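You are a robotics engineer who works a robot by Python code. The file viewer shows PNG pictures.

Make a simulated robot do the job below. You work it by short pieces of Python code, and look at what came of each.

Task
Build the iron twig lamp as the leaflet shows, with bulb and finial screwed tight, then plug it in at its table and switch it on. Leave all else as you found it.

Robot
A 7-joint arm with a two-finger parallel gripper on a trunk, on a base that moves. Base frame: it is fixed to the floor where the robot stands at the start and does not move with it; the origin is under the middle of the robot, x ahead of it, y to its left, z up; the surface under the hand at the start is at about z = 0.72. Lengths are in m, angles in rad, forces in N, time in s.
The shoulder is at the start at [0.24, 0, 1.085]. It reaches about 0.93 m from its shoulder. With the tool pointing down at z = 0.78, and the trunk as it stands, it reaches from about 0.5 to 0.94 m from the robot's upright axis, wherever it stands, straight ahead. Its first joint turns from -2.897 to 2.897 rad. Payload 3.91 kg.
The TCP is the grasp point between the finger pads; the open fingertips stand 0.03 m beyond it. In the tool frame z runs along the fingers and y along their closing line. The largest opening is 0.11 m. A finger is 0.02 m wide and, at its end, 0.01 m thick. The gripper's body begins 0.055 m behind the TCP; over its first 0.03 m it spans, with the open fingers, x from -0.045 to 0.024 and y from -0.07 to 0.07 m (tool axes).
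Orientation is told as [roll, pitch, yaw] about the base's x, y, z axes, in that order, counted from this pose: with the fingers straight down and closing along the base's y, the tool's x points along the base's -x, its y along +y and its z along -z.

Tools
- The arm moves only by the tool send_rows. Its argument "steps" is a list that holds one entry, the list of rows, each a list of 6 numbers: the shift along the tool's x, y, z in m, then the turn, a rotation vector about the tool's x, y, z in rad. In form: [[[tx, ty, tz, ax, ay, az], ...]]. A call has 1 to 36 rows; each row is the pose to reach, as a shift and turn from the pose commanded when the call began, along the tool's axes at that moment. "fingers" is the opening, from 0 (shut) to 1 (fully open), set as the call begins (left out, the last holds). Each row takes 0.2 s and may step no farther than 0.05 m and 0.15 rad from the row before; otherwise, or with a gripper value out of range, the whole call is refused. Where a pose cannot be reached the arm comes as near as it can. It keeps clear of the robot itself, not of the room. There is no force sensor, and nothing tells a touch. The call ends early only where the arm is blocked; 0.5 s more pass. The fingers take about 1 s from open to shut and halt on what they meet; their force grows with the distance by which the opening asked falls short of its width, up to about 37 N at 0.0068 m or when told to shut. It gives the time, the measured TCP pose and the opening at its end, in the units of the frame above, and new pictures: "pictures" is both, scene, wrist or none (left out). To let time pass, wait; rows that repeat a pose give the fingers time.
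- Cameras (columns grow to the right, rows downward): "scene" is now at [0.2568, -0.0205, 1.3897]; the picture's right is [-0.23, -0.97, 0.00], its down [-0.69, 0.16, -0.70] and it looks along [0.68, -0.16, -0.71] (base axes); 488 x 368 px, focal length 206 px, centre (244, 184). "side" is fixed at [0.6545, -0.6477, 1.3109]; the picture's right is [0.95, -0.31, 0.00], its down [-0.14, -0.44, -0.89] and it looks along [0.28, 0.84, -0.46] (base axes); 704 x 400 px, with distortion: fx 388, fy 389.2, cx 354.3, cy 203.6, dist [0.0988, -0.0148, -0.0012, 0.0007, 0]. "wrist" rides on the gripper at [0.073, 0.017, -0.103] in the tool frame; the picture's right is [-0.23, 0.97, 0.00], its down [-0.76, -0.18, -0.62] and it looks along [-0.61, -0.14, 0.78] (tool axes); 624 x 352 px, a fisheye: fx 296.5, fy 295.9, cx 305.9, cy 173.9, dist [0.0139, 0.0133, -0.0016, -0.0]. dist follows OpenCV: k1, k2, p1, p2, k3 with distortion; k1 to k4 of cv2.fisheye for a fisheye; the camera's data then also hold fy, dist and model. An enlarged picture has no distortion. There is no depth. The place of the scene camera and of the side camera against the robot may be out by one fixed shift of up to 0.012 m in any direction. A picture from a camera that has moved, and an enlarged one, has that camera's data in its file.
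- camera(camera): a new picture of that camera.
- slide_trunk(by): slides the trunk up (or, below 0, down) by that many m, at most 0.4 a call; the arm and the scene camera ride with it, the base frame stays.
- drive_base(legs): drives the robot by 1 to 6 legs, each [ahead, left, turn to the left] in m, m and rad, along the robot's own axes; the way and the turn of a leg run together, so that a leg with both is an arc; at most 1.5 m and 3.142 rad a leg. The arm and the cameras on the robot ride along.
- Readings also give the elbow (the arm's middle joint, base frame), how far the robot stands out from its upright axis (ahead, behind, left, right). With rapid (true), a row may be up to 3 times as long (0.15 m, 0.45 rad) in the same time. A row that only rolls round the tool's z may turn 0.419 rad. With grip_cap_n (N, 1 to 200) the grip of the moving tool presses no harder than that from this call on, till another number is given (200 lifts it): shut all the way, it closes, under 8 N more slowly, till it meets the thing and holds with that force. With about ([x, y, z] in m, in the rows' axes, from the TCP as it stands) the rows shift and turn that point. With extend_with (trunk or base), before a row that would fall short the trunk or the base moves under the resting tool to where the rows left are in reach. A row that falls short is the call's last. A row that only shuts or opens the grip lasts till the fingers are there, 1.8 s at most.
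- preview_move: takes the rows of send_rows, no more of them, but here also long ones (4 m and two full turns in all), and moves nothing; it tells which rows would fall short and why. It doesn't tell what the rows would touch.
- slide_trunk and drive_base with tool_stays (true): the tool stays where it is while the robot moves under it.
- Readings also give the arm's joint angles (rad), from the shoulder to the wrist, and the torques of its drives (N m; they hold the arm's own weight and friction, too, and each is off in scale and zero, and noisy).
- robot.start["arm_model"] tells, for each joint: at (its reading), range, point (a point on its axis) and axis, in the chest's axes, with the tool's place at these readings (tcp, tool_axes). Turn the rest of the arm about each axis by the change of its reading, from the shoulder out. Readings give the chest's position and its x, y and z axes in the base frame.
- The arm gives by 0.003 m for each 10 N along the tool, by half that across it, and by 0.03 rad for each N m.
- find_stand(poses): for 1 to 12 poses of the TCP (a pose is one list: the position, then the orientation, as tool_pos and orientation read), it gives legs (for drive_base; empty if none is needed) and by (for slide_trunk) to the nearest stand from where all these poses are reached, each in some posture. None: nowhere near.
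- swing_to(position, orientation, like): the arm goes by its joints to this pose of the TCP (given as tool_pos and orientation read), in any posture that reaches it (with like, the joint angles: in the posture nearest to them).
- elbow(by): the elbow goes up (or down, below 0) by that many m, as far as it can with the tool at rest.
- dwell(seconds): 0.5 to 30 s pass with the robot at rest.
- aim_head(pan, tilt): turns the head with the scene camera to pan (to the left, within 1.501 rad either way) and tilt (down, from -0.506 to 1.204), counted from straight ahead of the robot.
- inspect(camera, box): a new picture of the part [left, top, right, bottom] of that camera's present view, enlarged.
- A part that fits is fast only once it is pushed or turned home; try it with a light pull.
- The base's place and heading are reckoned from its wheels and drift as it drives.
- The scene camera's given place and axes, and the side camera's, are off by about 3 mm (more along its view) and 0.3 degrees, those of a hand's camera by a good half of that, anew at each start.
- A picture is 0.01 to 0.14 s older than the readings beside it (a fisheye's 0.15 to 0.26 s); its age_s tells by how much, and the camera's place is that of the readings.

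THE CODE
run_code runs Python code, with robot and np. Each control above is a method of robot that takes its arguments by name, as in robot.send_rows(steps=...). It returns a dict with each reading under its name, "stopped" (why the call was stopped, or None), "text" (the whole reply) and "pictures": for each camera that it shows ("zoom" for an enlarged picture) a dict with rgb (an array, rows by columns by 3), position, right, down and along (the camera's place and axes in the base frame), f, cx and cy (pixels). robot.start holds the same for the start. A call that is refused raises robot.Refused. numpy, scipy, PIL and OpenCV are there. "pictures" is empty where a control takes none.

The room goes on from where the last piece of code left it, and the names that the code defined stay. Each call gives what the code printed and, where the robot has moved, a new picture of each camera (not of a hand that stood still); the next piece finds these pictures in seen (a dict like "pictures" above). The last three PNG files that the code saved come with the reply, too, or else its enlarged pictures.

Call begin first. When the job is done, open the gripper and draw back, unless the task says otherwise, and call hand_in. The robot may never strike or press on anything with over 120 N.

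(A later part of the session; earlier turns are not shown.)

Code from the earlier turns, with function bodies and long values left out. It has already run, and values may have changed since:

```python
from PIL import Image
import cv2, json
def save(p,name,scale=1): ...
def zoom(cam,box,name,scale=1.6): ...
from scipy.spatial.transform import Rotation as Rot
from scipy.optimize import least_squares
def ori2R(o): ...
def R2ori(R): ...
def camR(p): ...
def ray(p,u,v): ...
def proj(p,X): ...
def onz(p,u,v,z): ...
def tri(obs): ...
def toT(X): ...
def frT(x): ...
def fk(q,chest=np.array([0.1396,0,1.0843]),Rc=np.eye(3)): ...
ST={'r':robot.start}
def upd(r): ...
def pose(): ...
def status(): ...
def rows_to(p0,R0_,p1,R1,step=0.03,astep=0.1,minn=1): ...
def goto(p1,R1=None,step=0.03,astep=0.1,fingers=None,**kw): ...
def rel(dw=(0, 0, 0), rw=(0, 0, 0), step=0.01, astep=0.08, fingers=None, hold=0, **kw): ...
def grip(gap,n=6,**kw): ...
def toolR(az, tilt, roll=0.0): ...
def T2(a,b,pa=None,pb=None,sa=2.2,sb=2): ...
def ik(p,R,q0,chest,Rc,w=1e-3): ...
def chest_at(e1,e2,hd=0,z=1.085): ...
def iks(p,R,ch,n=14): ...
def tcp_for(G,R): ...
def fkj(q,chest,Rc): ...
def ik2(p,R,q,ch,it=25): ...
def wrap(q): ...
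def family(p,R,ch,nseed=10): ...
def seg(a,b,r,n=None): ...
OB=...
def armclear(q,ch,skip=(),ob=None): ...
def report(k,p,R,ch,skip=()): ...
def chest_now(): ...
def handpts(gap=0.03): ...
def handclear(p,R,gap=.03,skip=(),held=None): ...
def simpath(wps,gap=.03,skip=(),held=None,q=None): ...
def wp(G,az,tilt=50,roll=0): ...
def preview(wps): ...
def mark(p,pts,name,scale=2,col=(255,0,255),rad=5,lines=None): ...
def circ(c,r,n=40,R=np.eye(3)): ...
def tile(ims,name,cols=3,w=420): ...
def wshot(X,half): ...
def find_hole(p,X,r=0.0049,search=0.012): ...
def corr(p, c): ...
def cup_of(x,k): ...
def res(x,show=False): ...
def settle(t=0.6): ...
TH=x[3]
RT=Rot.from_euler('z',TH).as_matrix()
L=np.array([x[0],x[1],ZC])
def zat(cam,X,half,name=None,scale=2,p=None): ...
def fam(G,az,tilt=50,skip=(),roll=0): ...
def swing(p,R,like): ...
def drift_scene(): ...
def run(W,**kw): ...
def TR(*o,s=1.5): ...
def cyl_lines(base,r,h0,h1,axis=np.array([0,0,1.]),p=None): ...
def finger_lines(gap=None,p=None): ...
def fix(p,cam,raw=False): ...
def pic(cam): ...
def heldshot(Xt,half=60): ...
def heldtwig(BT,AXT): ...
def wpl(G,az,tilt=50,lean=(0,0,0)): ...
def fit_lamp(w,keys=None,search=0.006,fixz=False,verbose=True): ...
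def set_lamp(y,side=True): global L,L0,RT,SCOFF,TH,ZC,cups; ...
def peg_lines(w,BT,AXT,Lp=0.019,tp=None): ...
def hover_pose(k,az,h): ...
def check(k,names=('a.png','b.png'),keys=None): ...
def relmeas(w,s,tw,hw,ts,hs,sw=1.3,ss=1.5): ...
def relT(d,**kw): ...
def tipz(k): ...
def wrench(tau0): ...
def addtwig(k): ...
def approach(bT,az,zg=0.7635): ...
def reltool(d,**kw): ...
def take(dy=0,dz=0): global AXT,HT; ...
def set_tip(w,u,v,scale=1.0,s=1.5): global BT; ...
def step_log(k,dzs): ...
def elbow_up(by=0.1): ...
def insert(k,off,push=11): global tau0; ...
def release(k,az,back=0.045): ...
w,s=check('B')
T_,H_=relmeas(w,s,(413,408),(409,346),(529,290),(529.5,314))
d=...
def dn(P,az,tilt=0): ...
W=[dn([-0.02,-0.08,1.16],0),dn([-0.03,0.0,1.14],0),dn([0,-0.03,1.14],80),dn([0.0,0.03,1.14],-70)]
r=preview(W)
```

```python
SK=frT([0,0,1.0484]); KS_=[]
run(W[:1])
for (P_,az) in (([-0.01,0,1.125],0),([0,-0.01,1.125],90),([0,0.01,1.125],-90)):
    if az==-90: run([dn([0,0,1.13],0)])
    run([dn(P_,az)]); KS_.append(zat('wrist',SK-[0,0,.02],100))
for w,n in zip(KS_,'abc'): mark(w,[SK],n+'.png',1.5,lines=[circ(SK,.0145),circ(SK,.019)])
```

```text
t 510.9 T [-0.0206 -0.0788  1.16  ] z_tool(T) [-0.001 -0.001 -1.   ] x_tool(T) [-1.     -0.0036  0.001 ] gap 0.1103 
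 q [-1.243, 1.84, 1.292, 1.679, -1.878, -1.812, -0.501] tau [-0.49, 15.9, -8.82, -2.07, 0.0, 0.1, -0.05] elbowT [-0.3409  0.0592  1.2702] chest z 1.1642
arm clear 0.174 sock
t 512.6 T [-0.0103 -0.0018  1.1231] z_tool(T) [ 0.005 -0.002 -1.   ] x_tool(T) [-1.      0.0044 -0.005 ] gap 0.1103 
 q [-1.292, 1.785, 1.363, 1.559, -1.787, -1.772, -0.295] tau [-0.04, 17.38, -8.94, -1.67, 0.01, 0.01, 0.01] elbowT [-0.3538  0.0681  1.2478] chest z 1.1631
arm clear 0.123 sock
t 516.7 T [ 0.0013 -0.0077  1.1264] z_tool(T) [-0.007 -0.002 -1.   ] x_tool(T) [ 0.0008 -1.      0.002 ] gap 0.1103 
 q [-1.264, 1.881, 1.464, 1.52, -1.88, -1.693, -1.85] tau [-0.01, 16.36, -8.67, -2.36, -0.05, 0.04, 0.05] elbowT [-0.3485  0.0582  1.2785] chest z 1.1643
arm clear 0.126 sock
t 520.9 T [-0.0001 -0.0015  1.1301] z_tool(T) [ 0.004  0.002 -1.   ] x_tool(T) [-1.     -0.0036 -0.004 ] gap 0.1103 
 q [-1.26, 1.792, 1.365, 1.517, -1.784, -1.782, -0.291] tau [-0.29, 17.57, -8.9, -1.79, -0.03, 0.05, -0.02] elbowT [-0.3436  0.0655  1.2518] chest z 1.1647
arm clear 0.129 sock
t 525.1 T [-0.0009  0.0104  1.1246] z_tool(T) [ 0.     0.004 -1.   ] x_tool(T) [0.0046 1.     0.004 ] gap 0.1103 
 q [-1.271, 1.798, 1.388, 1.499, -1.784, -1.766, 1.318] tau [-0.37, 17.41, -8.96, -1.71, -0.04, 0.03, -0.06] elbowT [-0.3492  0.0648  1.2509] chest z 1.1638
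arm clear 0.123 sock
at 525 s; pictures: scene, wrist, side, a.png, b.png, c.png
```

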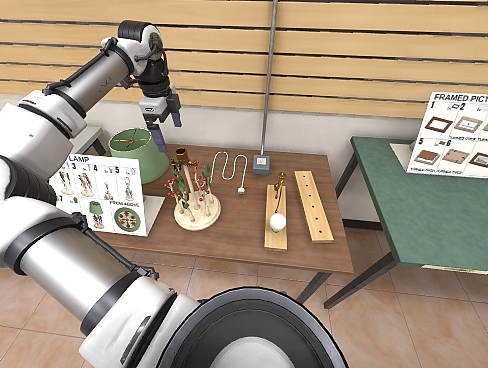

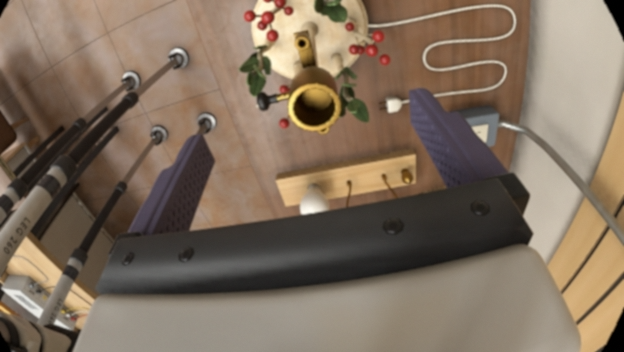

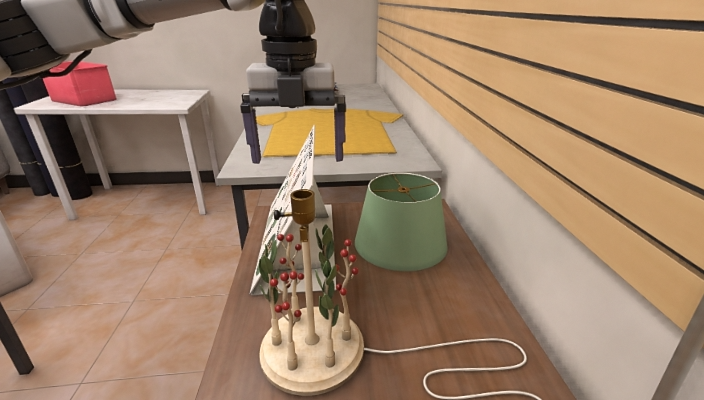

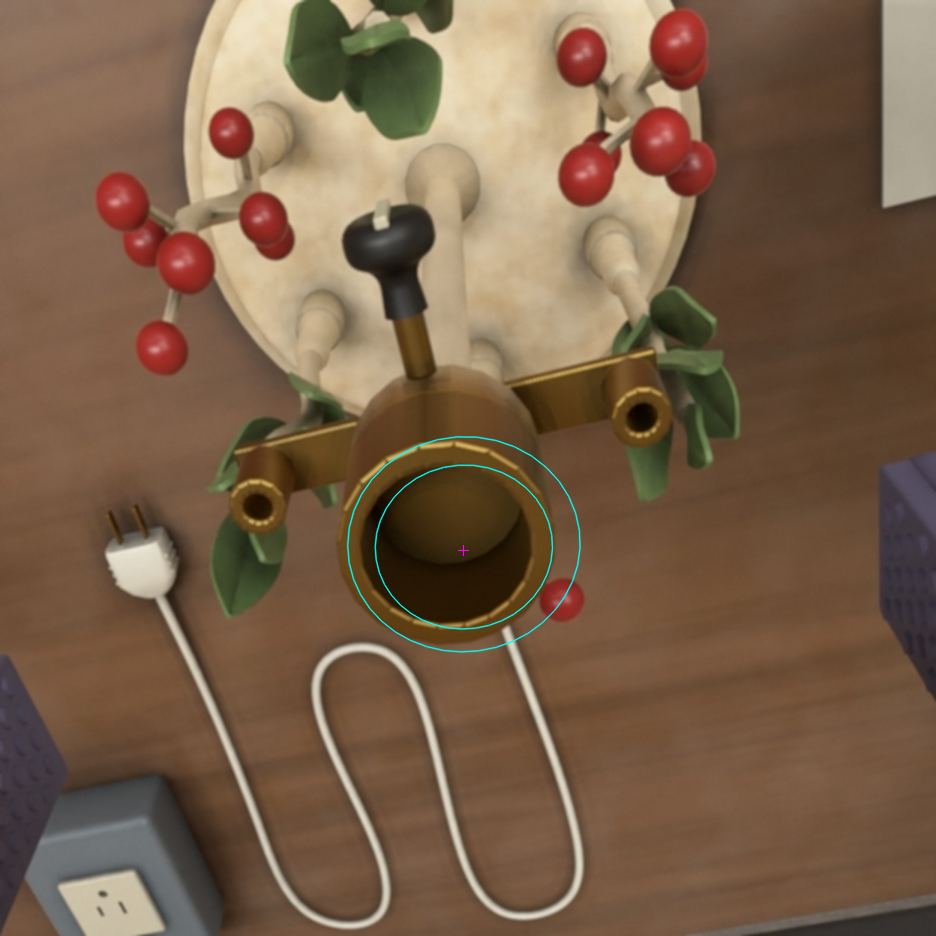

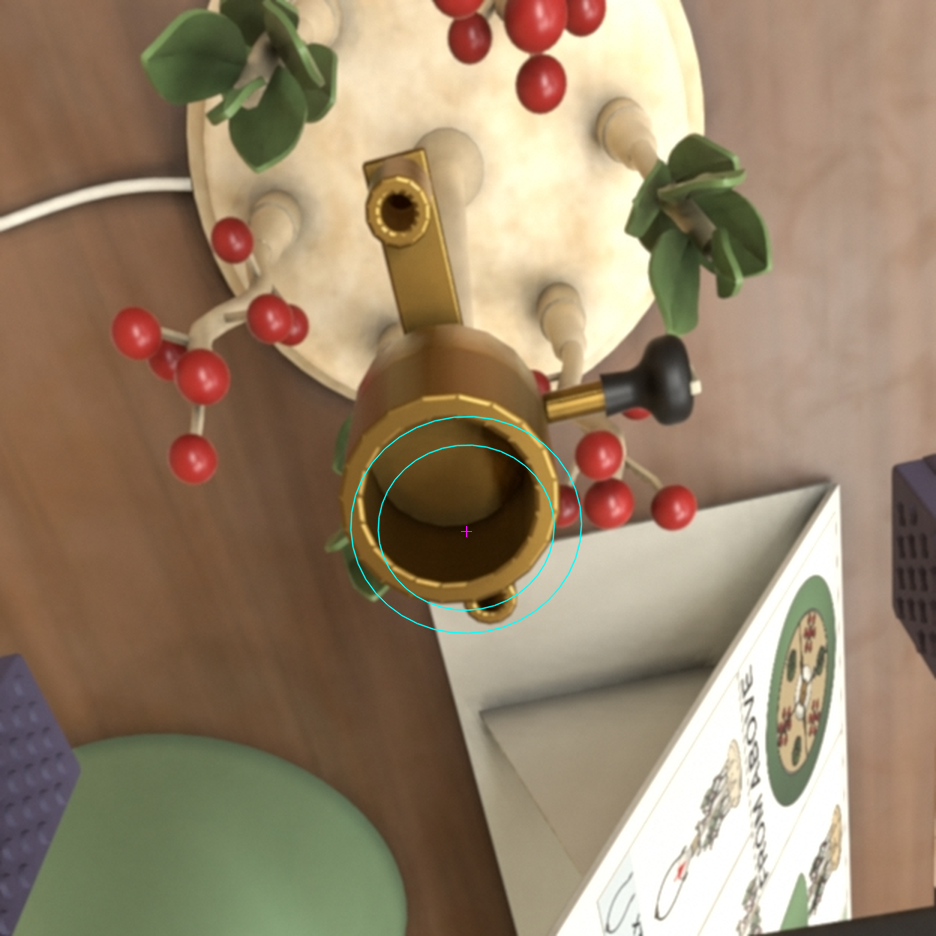

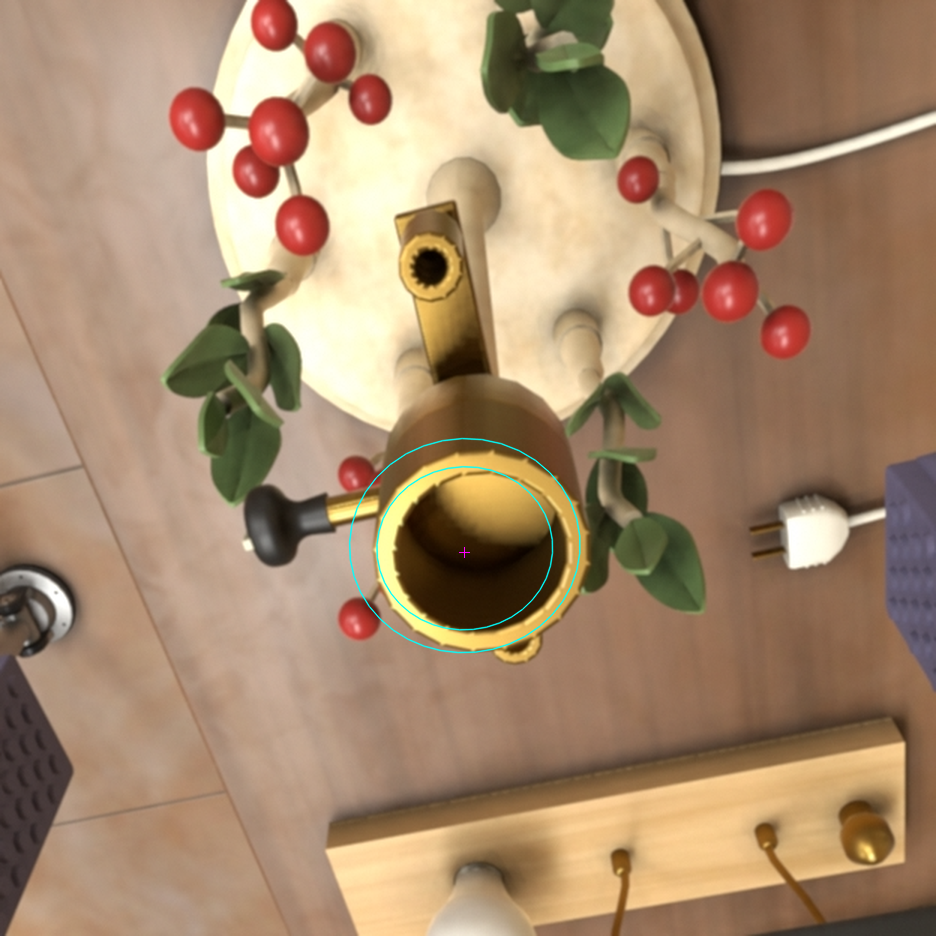

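```python
a,b,c=KS_
SK=TR((a,446,545),(b,449,501),(c,481,551))
SR=TR((a,258,507),(b,399,211)); SL=TR((a,641,416),(c,431,267))
print('saddle span',np.linalg.norm(SR-SL),'mid',toT((SR+SL)/2),'dir',np.arctan2(*(SL-SR)[[1,0]])-np.pi/2-TH)
KN=TR((a,388,240),(b,667,380),(c,271,525))
TR((a,382,204),(b,699,387),(c,246,545))
print('inner dia',np.linalg.norm(onz(a,360/1.5,545/1.5,SK[2])-onz(a,532/1.5,545/1.5,SK[2])))
z=zat('side',SK,45); mark(z,[SK,SR,SL,KN],'a.png',1.5,lines=[circ(SK,.014),circ(SK,.0178)])
status()
```

```text
[ 0.0019 -0.0033  1.0417] [0.0005, 0.0004, 0.0003]
[ 0.0017 -0.0413  1.0059] [0.0002, 0.0002]
[0.002  0.0343 1.0044] [0.0004, 0.0004]
saddle span 0.07567482564137916 mid [ 0.0018 -0.0035  1.0051] dir -0.003616277330927342
[-0.0397 -0.0034  1.0095] [0.0004, 0.0004, 0.0001]
[-0.045  -0.003   1.0148] [0.0016, 0.001, 0.0013]
inner dia 0.029115948949450573
t 525.1 T [-0.0009  0.0104  1.1246] z_tool(T) [ 0.     0.004 -1.   ] x_tool(T) [0.0046 1.     0.004 ] gap 0.1103 
 q [-1.271, 1.798, 1.388, 1.499, -1.784, -1.766, 1.318] tau [-0.37, 17.41, -8.96, -1.71, -0.04, 0.03, -0.06] elbowT [-0.3492  0.0648  1.2509] chest z 1.1638
at 525 s; pictures: a.png
```

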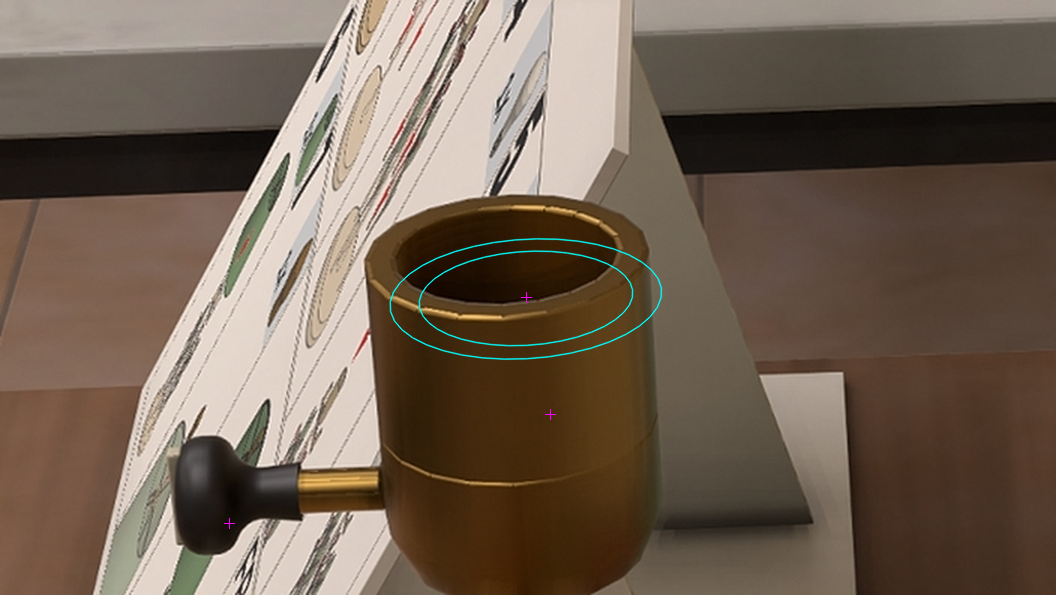

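```python
set_lamp(np.r_[SK[0],SK[1],L[2],TH-0.002])
def onaxis(p,u,v,c):
    o,d=ray(p,u,v); t=((c[:2]-o[:2])@d[:2])/(d[:2]@d[:2]); X=o+d*t; return toT(X)
z=zat('side',SK,45)
mark(z,[SK,SR,SL,KN],'a.png',1.5,lines=[circ(SK+[0,0,.003],.0145),circ(SK+[0,0,.003],.0183)])
print('side: socket top',onaxis(z,507/1.5,255/1.5,SK))
zs=zat('scene',SK,30); mark(zs,[SK,SR,SL,KN],'b.png',1.5)
W=[dn([0,0,1.14],0),dn([-0.06,-0.15,1.12],0),dn([-0.085,-0.32,0.97],0)]
simpath(W,gap=.11); r=preview(W)
if 'every row is in reach' in r['text']:
    run(W)
    BU=frT([-0.069,-0.326,0.815]); wb1=zat('wrist',BU,100); mark(wb1,[BU],'c.png',1.5)
```

```text
side: socket top [-0.0021 -0.0001  1.0482]
wp [0.   0.   1.14] True arm 0.124 sock hand 0.051 sock lim 0.24 j2 [-1.27  1.92  1.48  1.49 -1.92 -1.69 -0.25] elb [-0.35  0.06  1.29]
wp [-0.06 -0.15  1.12] True arm 0.139 sock hand 0.041 sock lim 0.20 j2 [-1.28  1.97  1.4   1.94 -2.   -1.57 -0.68] elb [-0.36  0.05  1.31]
wp [-0.085 -0.32   0.97 ] True arm 0.132 harp hand 0.092 harp lim 0.20 j2 [-0.89  1.87  1.71  2.15 -1.76 -1.3  -1.2 ] elb [-0.24 -0.01  1.27]
every row is in reach
t 533.0 T [-0.0846 -0.3199  0.9692] z_tool(T) [-0.    -0.006 -1.   ] x_tool(T) [-1.      0.0054  0.    ] gap 0.1103 
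 q [-0.901, 1.799, 1.67, 2.154, -1.712, -1.36, -1.208] tau [-0.41, 13.15, -8.42, -1.78, -0.05, 0.07, 0.01] elbowT [-0.2387  0.0006  1.2438] chest z 1.1655
arm clear 0.130 harp
at 533 s; pictures: scene, wrist, side, a.png, b.png, c.png
```

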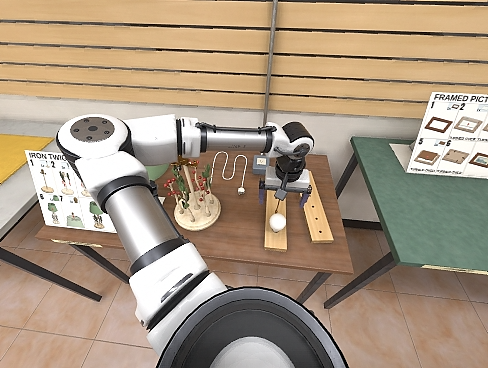

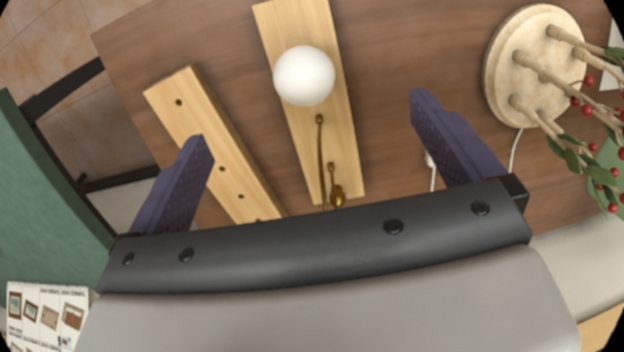

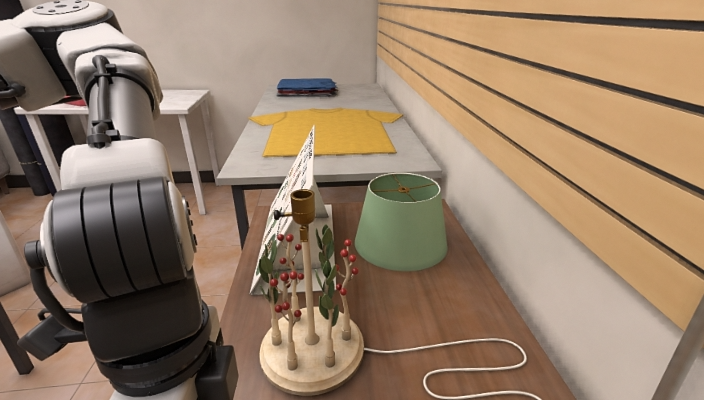

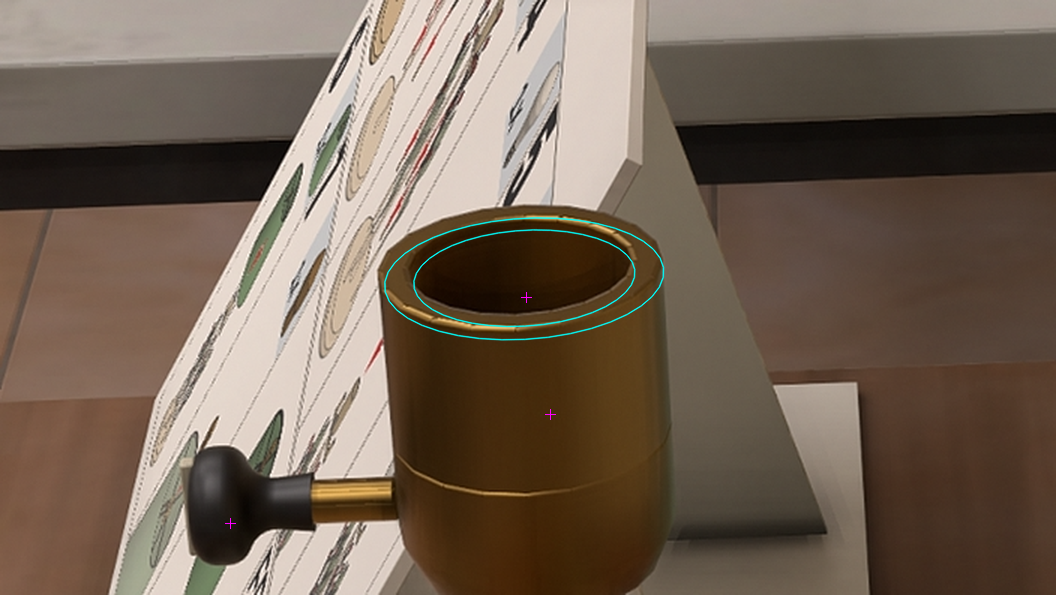

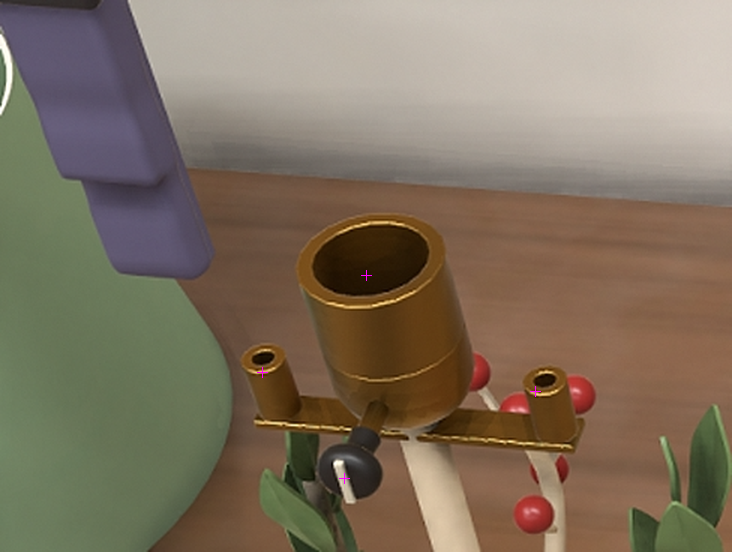

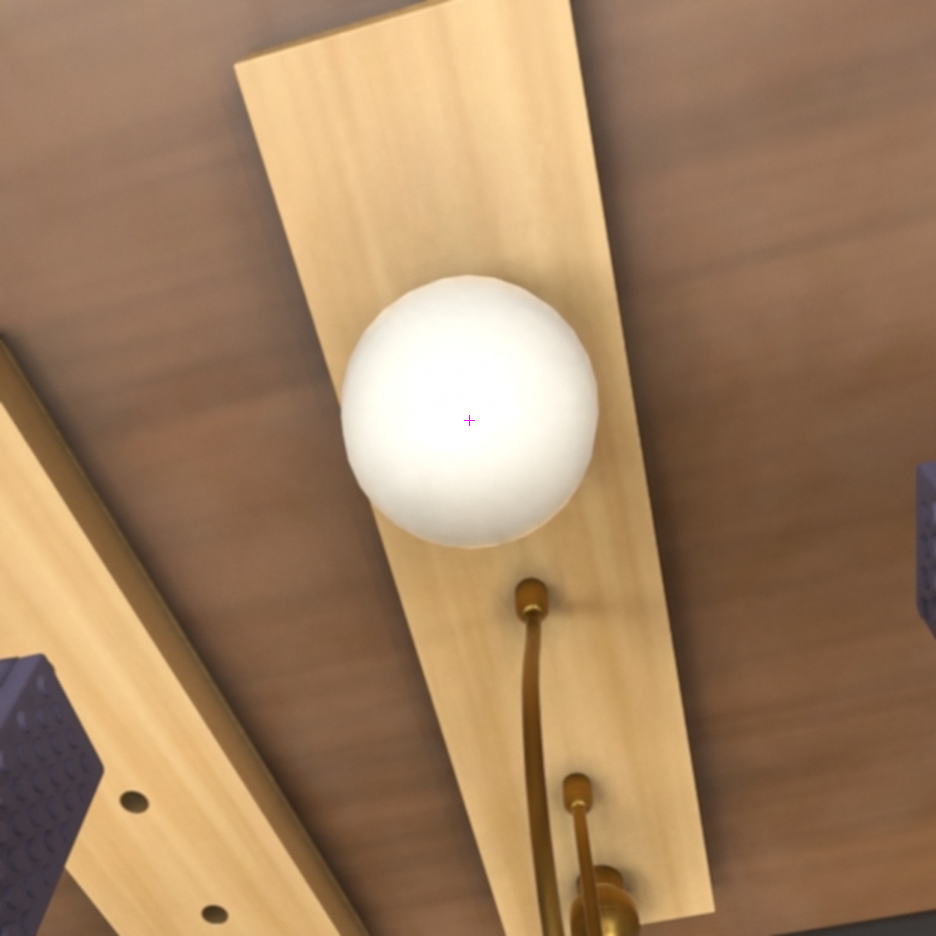

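```python
BV=[wb1]
for az in (90,-90):
    if az==-90: run([dn([-0.075,-0.326,0.99],0)])
    run([dn([-0.075,-0.326+(-.015 if az==90 else .015),0.99],az)]); BV.append(zat('wrist',BU,100))
run([dn([-0.075,-0.326,0.99],0),dn([-0.075,-0.326,0.92],0)]); BV.append(zat('wrist',BU,100))
def bulb_edge(w,C):
    # silhouette points of the white globe, by saturation
    hsv=cv2.cvtColor(w['rgb'],cv2.COLOR_RGB2HSV); m=((hsv[...,1]<55)&(hsv[...,2]>130)).astype(np.uint8)
    u,v=proj(w,C)[0]; n,lab=cv2.connectedComponents(m); l=lab[int(v),int(u)]
    cnt=max(cv2.findContours((lab==l).astype(np.uint8),cv2.RETR_EXTERNAL,cv2.CHAIN_APPROX_NONE)[0],key=len)[:,0]+.5
    return cnt[::6]
E=[]
for w in BV:
    e=bulb_edge(w,BU); c=proj(w,BU)[0]; dnv=proj(w,BU-[0,0,.03])[0]-c; dnv/=np.linalg.norm(dnv)
    e=e[((e-c)@dnv)/np.linalg.norm(e-c,axis=1)<0.2]; E.append([ray(w,*p_) for p_ in e])
def f(y): return np.array([np.linalg.norm(np.cross(y[:3]-o,d))-y[3] for e in E for o,d in e])
s_=least_squares(f,np.r_[BU,.03],loss='soft_l1',f_scale=.0005); BU=s_.x[:3]; print(toT(BU),s_.x[3],np.std(s_.fun))
tile([w['rgb'] for w in BV],'a.png',4,320)
zs=zat('scene',BU-[0,0,.03],30); mark(zs,[BU,BU*[1,1,0]+[0,0,.742]],'b.png',1.5)
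```

```text
t 537.1 T [-0.0751 -0.3418  0.9904] z_tool(T) [-0.001  0.002 -1.   ] x_tool(T) [ 0.0058 -1.     -0.002 ] gap 0.1103 
 q [-0.831, 1.888, 1.669, 2.105, -1.801, -1.333, -2.791] tau [-0.29, 13.38, -8.23, -2.16, -0.09, 0.06, 0.03] elbowT [-0.2294 -0.0234  1.2755] chest z 1.1641
arm clear 0.144 harp
t 541.3 T [-0.0738 -0.3252  0.9897] z_tool(T) [-0.    -0.001 -1.   ] x_tool(T) [-1.      0.0014  0.    ] gap 0.1103 
 q [-0.883, 1.756, 1.599, 2.117, -1.717, -1.45, -1.206] tau [-0.19, 13.98, -8.71, -1.69, -0.02, 0.06, -0.07] elbowT [-0.2328 -0.      1.2321] chest z 1.1664
arm clear 0.143 harp
t 545.6 T [-0.0754 -0.3114  0.9898] z_tool(T) [ 0.001  0.005 -1.   ] x_tool(T) [0.0006 1.     0.005 ] gap 0.1103 
 q [-0.92, 1.689, 1.545, 2.124, -1.682, -1.532, 0.384] tau [-0.15, 13.61, -8.84, -1.34, -0.08, 0.04, -0.04] elbowT [-0.2438  0.0096  1.2044] chest z 1.1617
arm clear 0.145 harp
t 550.7 T [-0.0749 -0.3266  0.9215] z_tool(T) [-0.004  0.002 -1.   ] x_tool(T) [-1.      0.0064  0.004 ] gap 0.1103 
 q [-0.859, 1.689, 1.738, 2.115, -1.588, -1.367, -1.223] tau [0.0, 14.05, -8.96, -0.53, -0.04, 0.0, -0.01] elbowT [-0.2285 -0.0063  1.1968] chest z 1.1616
arm clear 0.087 harp
[-0.0656 -0.3272  0.8007] 0.02893781779519264 0.0007697742263559075
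at 551 s; pictures: scene, wrist, side, a.png, b.png
```

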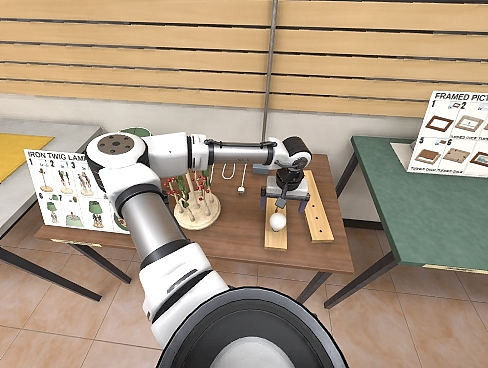

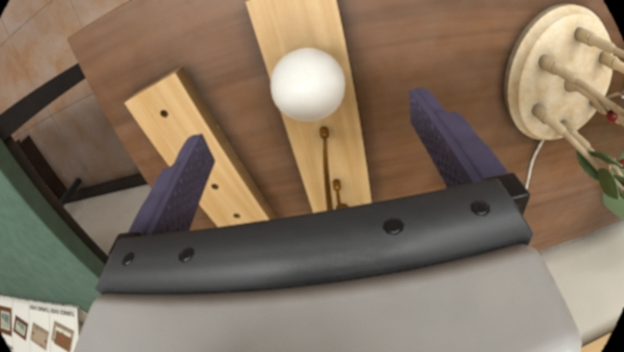

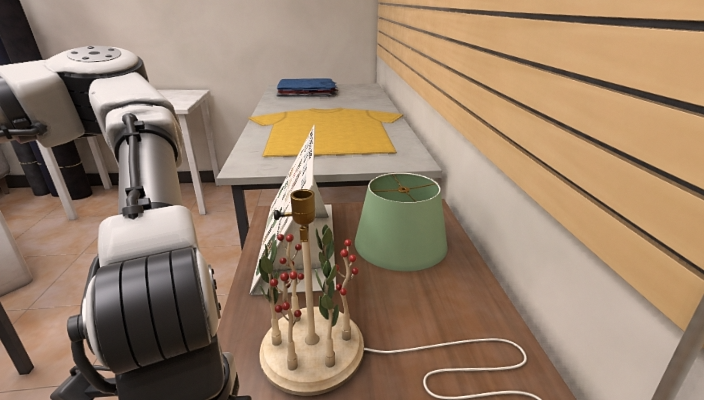

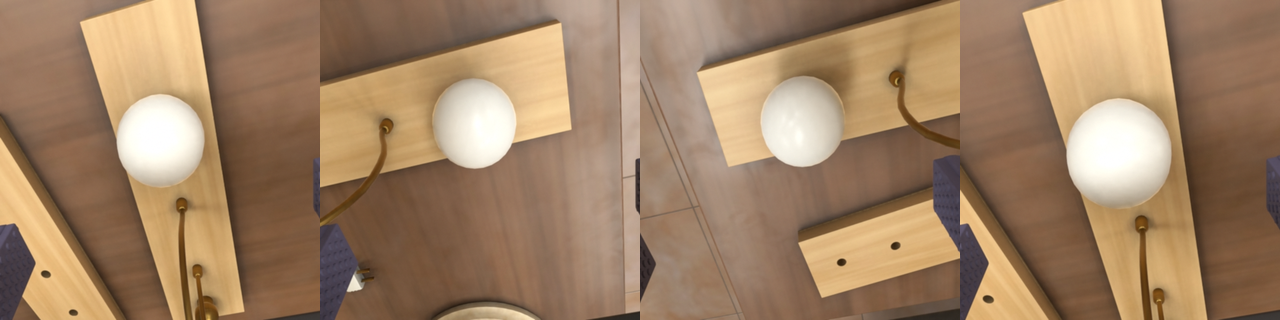

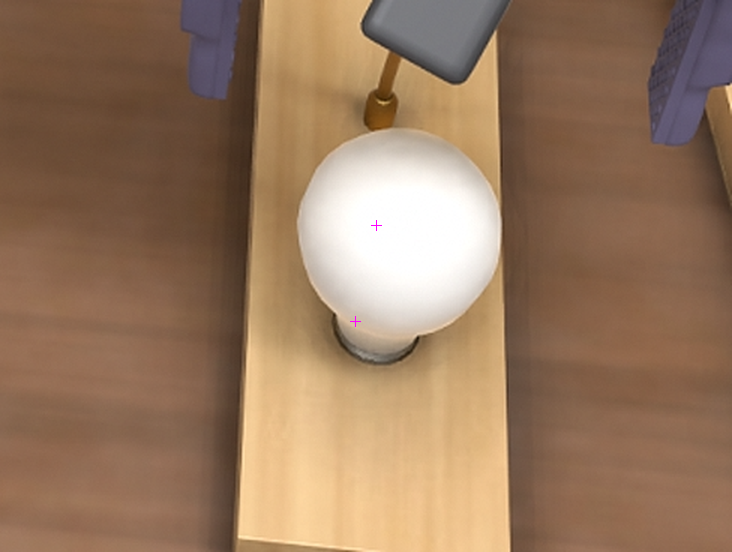

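```python
bt=toT(BU); grip(0.08,4)
run([dn([bt[0],bt[1],0.87],0)],step=0.02); run([dn([bt[0],bt[1],0.812],0)],step=0.012)
w=zat('wrist',BU,150); e=bulb_edge(w,BU); c=proj(w,BU)[0]
def sph_lines(w,C,r):
    d=C-w['position']; D=np.linalg.norm(d); R=Rot.align_vectors([d/D],[[0,0,1]])[0].as_matrix()
    return [circ(C-d/D*r*r/D,r*np.sqrt(1-r*r/D/D),60,R)]
mark(w,[BU],'a.png',1.5,lines=sph_lines(w,BU,.029)+finger_lines(p=w))
p,R=pose(); print(R.T@(BU-p))
zat('scene',BU+[0,0,.03],45,'b.png',1.7)
```

```text
t 553.8 T [-0.0671 -0.3282  0.8688] z_tool(T) [ 0.007 -0.001 -1.   ] x_tool(T) [-1.     -0.0036 -0.007 ] gap 0.0799 
 q [-0.824, 1.627, 1.836, 2.068, -1.485, -1.309, -1.237] tau [-0.47, 14.08, -8.65, 0.08, -0.04, 0.06, -0.03] elbowT [-0.2142 -0.0126  1.1699] chest z 1.1591
arm clear 0.047 harp
t 555.8 T [-0.0653 -0.3245  0.8137] z_tool(T) [-0.003  0.001 -1.   ] x_tool(T) [-1.     -0.0006  0.003 ] gap 0.0799 
 q [-0.805, 1.534, 1.943, 2.002, -1.377, -1.251, -1.222] tau [-0.17, 14.55, -8.45, 1.15, -0.09, 0.05, -0.01] elbowT [-0.2148 -0.0167  1.1431] chest z 1.1627
arm clear 0.024 harp
[ 0.0003 -0.0027  0.013 ]
at 556 s; pictures: scene, wrist, side, a.png, b.png
```

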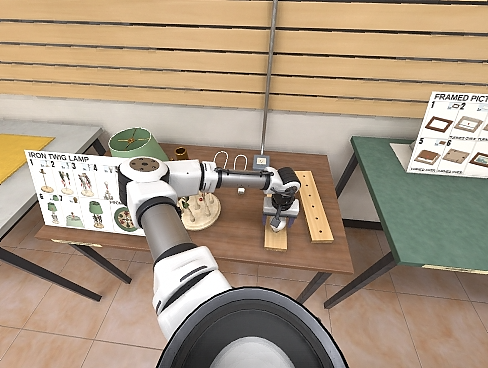

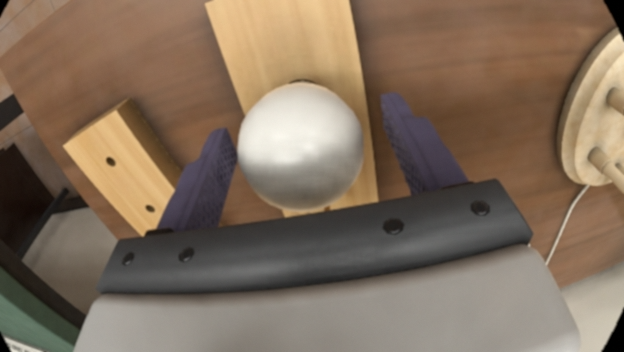

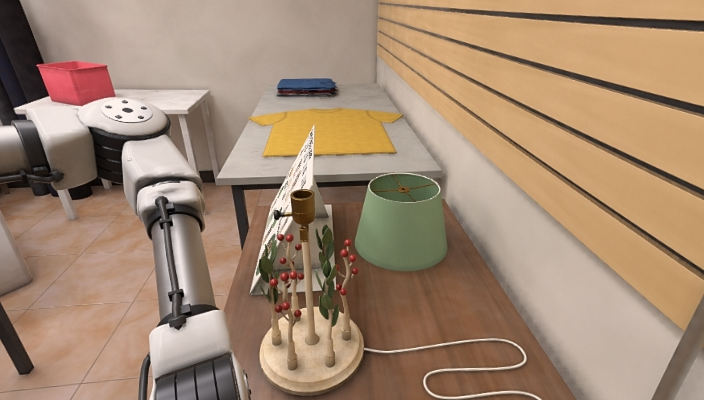

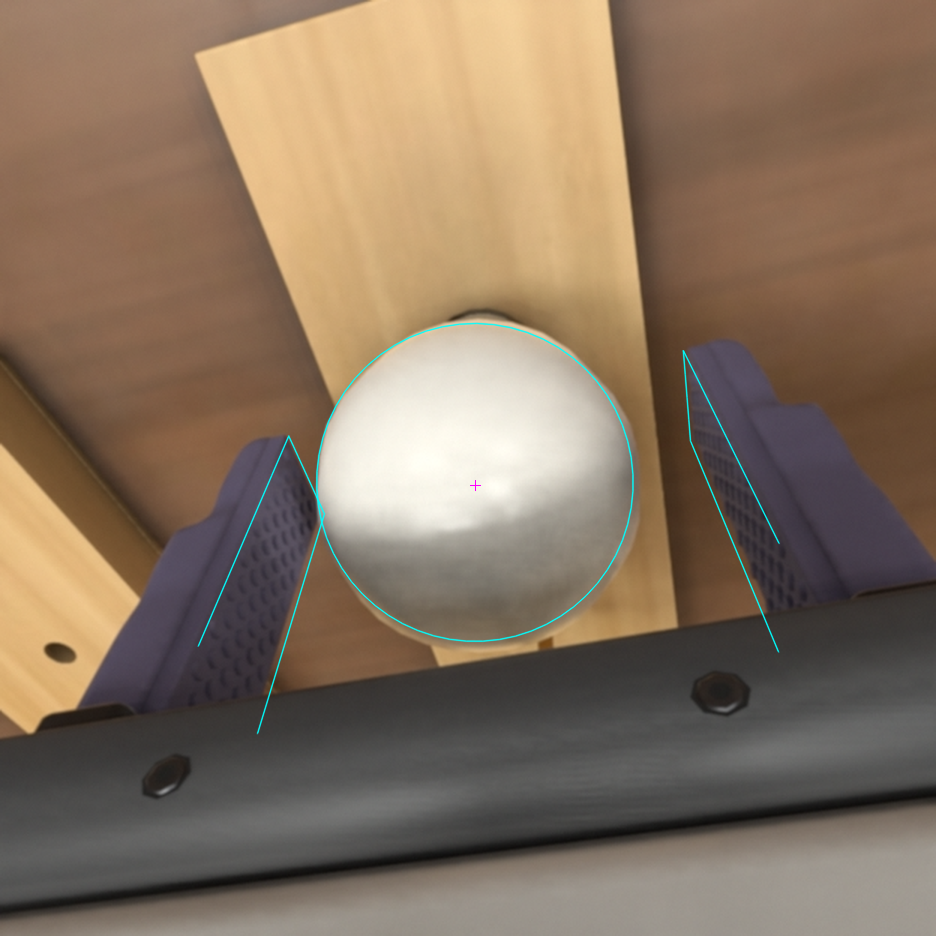

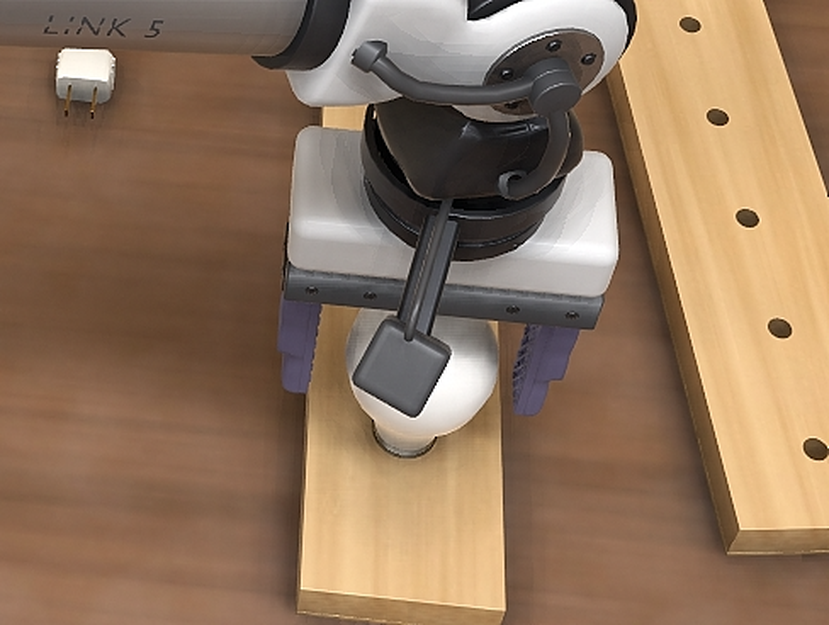

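```python
reltool([-0.0003,-0.002,0.003],step=0.002)
grip(0.066,3); grip(0,8,grip_cap_n=15); settle(); print(ST['r']['finger_gap']); pg,Rg=pose()
w0=zat('wrist',BU,100)
rel([0,0,0.04],step=0.004); settle(); status()
w1=zat('wrist',BU+[0,0,.03],100); tile([w0['rgb'],w1['rgb']],'a.png',2,560)
zat('scene',BU+[0,0,.0],35,'b.png',1.7)
```

```text
0.0588
t 564.3 T [-0.064 -0.329  0.852] z_tool(T) [-0.003 -0.001 -1.   ] x_tool(T) [-1.     -0.0006  0.003 ] gap 0.0588 
 q [-0.815, 1.574, 1.868, 2.035, -1.44, -1.306, -1.225] tau [-0.2, 13.92, -8.58, 0.65, -0.02, 0.04, -0.06] elbowT [-0.2152 -0.0129  1.1537] chest z 1.1627
at 564 s; pictures: scene, wrist, side, a.png, b.png
```

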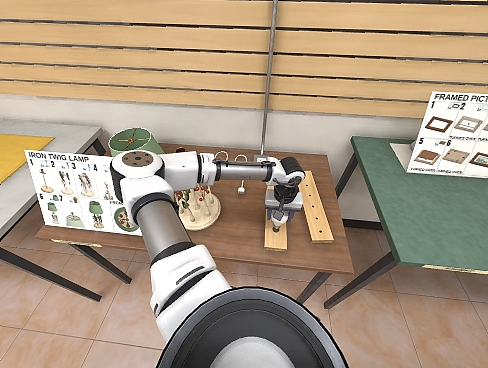

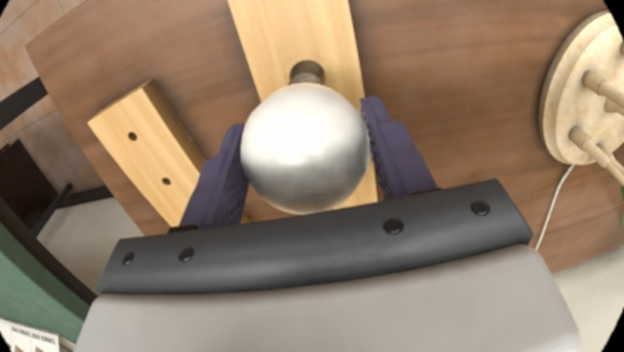

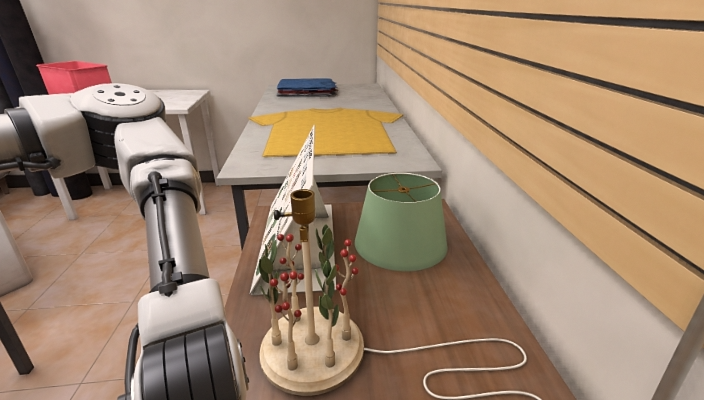

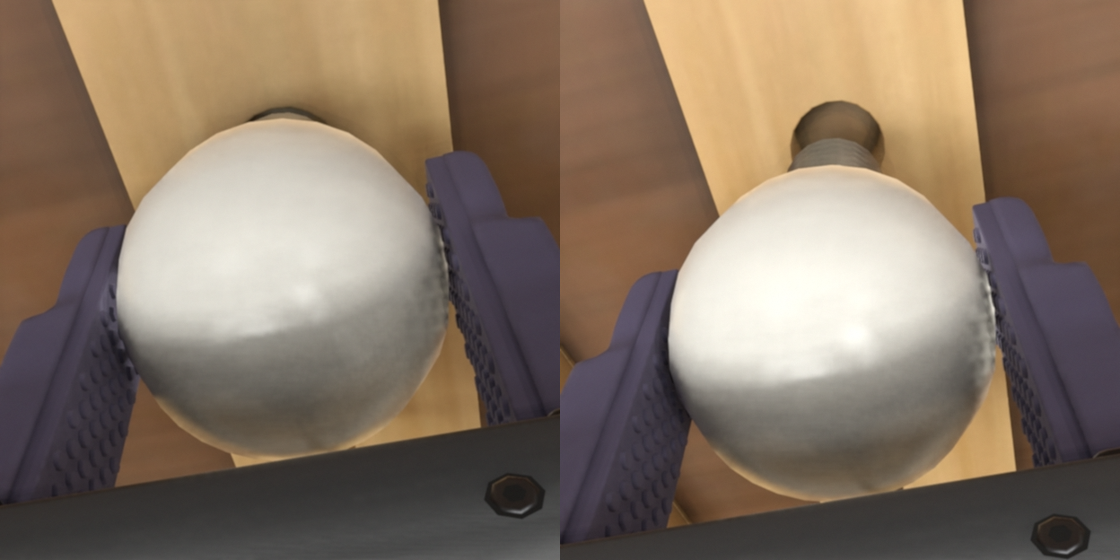

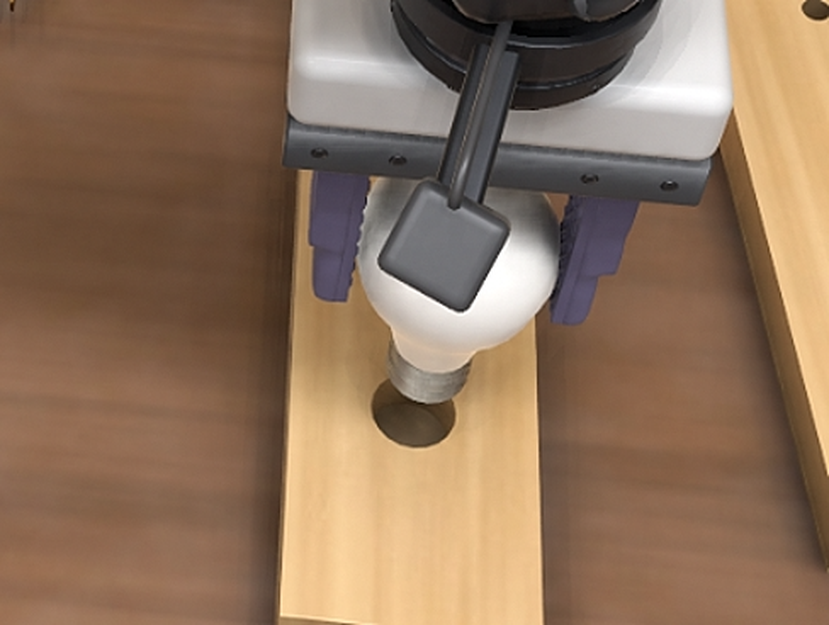

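```python
OB.pop('bulb',None)
run([dn([-0.075,-0.327,1.0],0),dn([-0.05,-0.2,1.16],0),dn([0,0,1.15],0)])
def axis_lines(z0=0.0,z1=0.1):
    p,R=pose(); return [np.linspace(p+R[:,2]*z0,p+R[:,2]*z1,5)]
SKT=frT([0,0,1.0465]); ims=[]
for az in (0,90,145):
    run([dn([0,0,1.15],az)],astep=0.14)
    z=zat('side',frT([0,0,1.095]),75); p,R=pose()
    mark(z,[SKT],'a.png',1.5,lines=axis_lines()+[circ(p+R[:,2]*.066,.013),circ(p+R[:,2]*.083,.013),circ(SKT,.0145)]); ims.append(np.array(Image.open('a.png'))[:,330:730])
tile(ims,'a.png',3,400)
zs=zat('scene',frT([0,0,1.08]),30); mark(zs,[SKT],'b.png',1.5,lines=axis_lines())
```

```text
goto off by 0.00457038911068148 0.0022777947768350356 time: 569.3
tool_pos: [0.7455, -0.11, 1.1462]
orientation: [0.001, -0.002, -0.239]
finger_gap: 0.0588
joint angles: [-1.243, 1.822, 1.356, 1.484, -1.808, -1.798, -0.281]
joint torques: [-0.41, 17.85, -9.28, -2.08, 0.0, 0.12, 0.0]
elbow: [0.4275, 0.0333, 1.2647]
joints allow a turn about the tool's z of: [3.316, -2.793]
trunk travel left (down, up): [-0.679, 0.004]
robot x, y, heading: [-0.0184, -0
t 569.9 T [ 0.0014 -0.0024  1.1463] z_tool(T) [ 0.002  0.001 -1.   ] x_tool(T) [-1.      0.0004 -0.002 ] gap 0.0588 
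 q [-1.243, 1.824, 1.356, 1.485, -1.806, -1.796, -0.281] tau [-0.25, 16.78, -8.93, -1.89, 0.0, 0.05, -0.04] elbowT [-0.3415  0.0619  1.2647] chest z 1.1661
arm clear 0.149 sock
t 571.0 T [-0.0007  0.0013  1.1516] z_tool(T) [ 0.002  0.001 -1.   ] x_tool(T) [-1.      0.0004 -0.002 ] gap 0.0588 
 q [-1.246, 1.827, 1.349, 1.478, -1.81, -1.805, -0.274] tau [-0.35, 17.54, -8.79, -1.74, -0.02, 0.07, 0.0] elbowT [-0.342   0.062   1.2642] chest z 1.1661
arm clear 0.153 sock
t 574.5 T [0.0003 0.0013 1.1519] z_tool(T) [-0.003  0.001 -1.   ] x_tool(T) [-0.0022 -1.     -0.001 ] gap 0.0588 
 q [-1.26, 1.943, 1.471, 1.473, -1.932, -1.702, -1.808] tau [0.02, 16.53, -8.98, -2.77, -0.07, 0.01, 0.05] elbowT [-0.3525  0.0529  1.2977] chest z 1.1643
arm clear 0.152 sock
t 576.8 T [-0.0003  0.0002  1.1489] z_tool(T) [-0.0027  0.0031 -1.    ] x_tool(T) [ 0.8179 -0.5753 -0.004 ] gap 0.0588 
 q [-1.265, 1.965, 1.499, 1.48, -1.96, -1.672, -2.761] tau [-0.52, 17.05, -8.82, -3.02, -0.04, 0.06, 0.08] elbowT [-0.352   0.0486  1.3048] chest z 1.1637
arm clear 0.149 sock
at 577 s; pictures: scene, wrist, side, a.png, b.png
```

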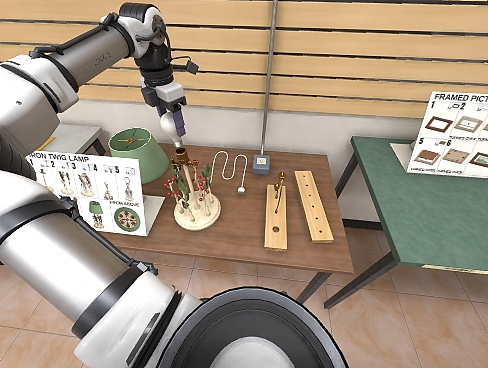

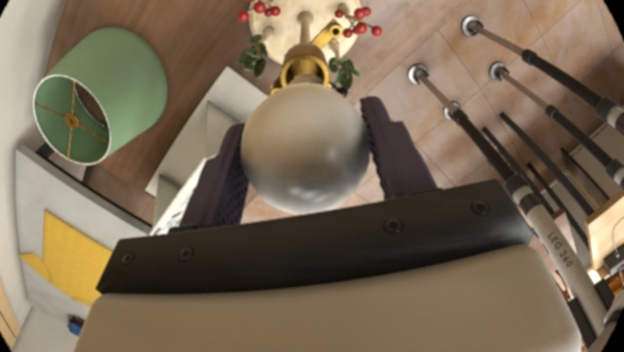

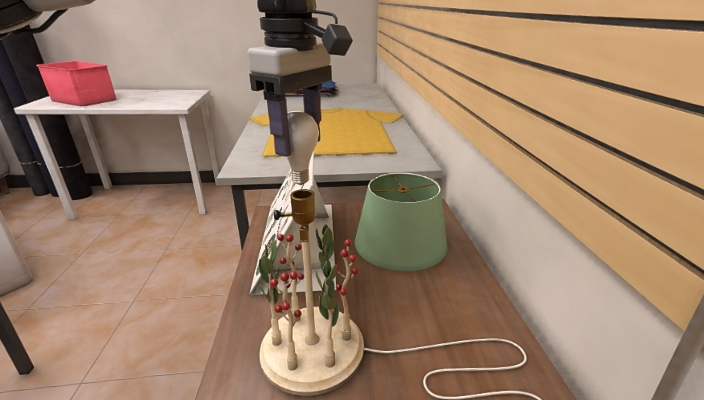

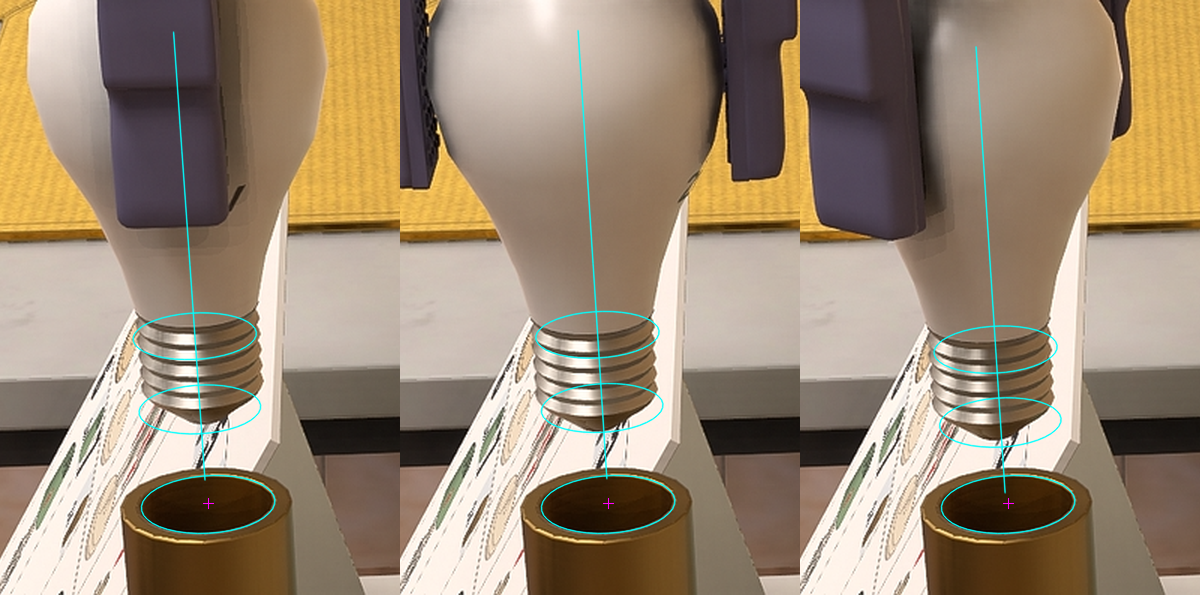

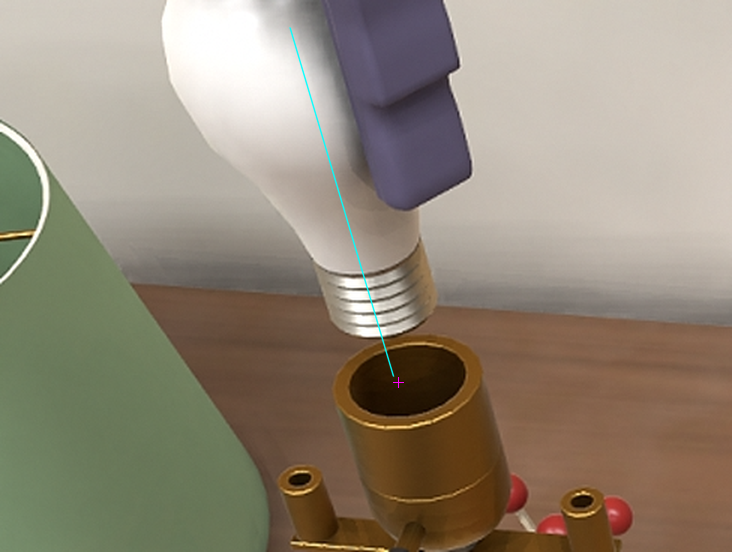

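```python
relT([0.0011,-0.0005,-0.008],step=0.002); tau0=np.array(ST['r']['joint torques']); z0=pose()[0][2]; tot=0; ims=[]
def sidecrop(X,half=45): 
    z=zat('side',X,half); return z['rgb'][:,170:534]
for i in range(12):
    dz=0.004 if i<3 else 0.002
    relT([0,0,-dz],step=0.0015); tot+=dz; F=wrench(tau0); d=z0-pose()[0][2]
    print(round(tot,4),round(d,4),toT(pose()[0]),F.round(1))
    if i%3==1: ims.append(sidecrop(SKT+[0,0,.01]))
    if F[2]>4.5 or tot-d>0.0028: break
ims.append(sidecrop(SKT+[0,0,.01])); tile(ims,'a.png',len(ims),300)
```

```text
0.004 0.0039 [ 0.0017 -0.0015  1.1364] [-0.1 -0.   0.6]
0.008 0.0081 [ 0.0001 -0.0021  1.1322] [-1.7  0.   0.4]
0.012 0.0115 [ 0.001  -0.0011  1.1288] [-1.2 -0.1  0.5]
0.014 0.0124 [ 0.0019 -0.0014  1.1279] [-0.2 -0.2 -0.1]
0.016 0.0161 [ 0.0012 -0.0017  1.1242] [-1.2 -0.6  0.6]
0.018 0.0173 [ 0.002  -0.0009  1.123 ] [-0.2  0.1 -0.1]
0.02 0.0201 [ 0.0009 -0.0028  1.1202] [ 1.6  0.7 -1.1]
0.022 0.0202 [ 0.0019 -0.002   1.1201] [0.8 0.2 0.3]
0.024 0.0242 [ 0.0019 -0.0018  1.1161] [-1.1  0.  -0.3]
0.026 0.0249 [ 0.0003 -0.0011  1.1154] [-2.7  1.8 -0.2]
0.028 0.0249 [ 0.0003 -0.0012  1.1154] [-0.   3.8  4.7]
at 593 s; pictures: scene, wrist, side, a.png
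```

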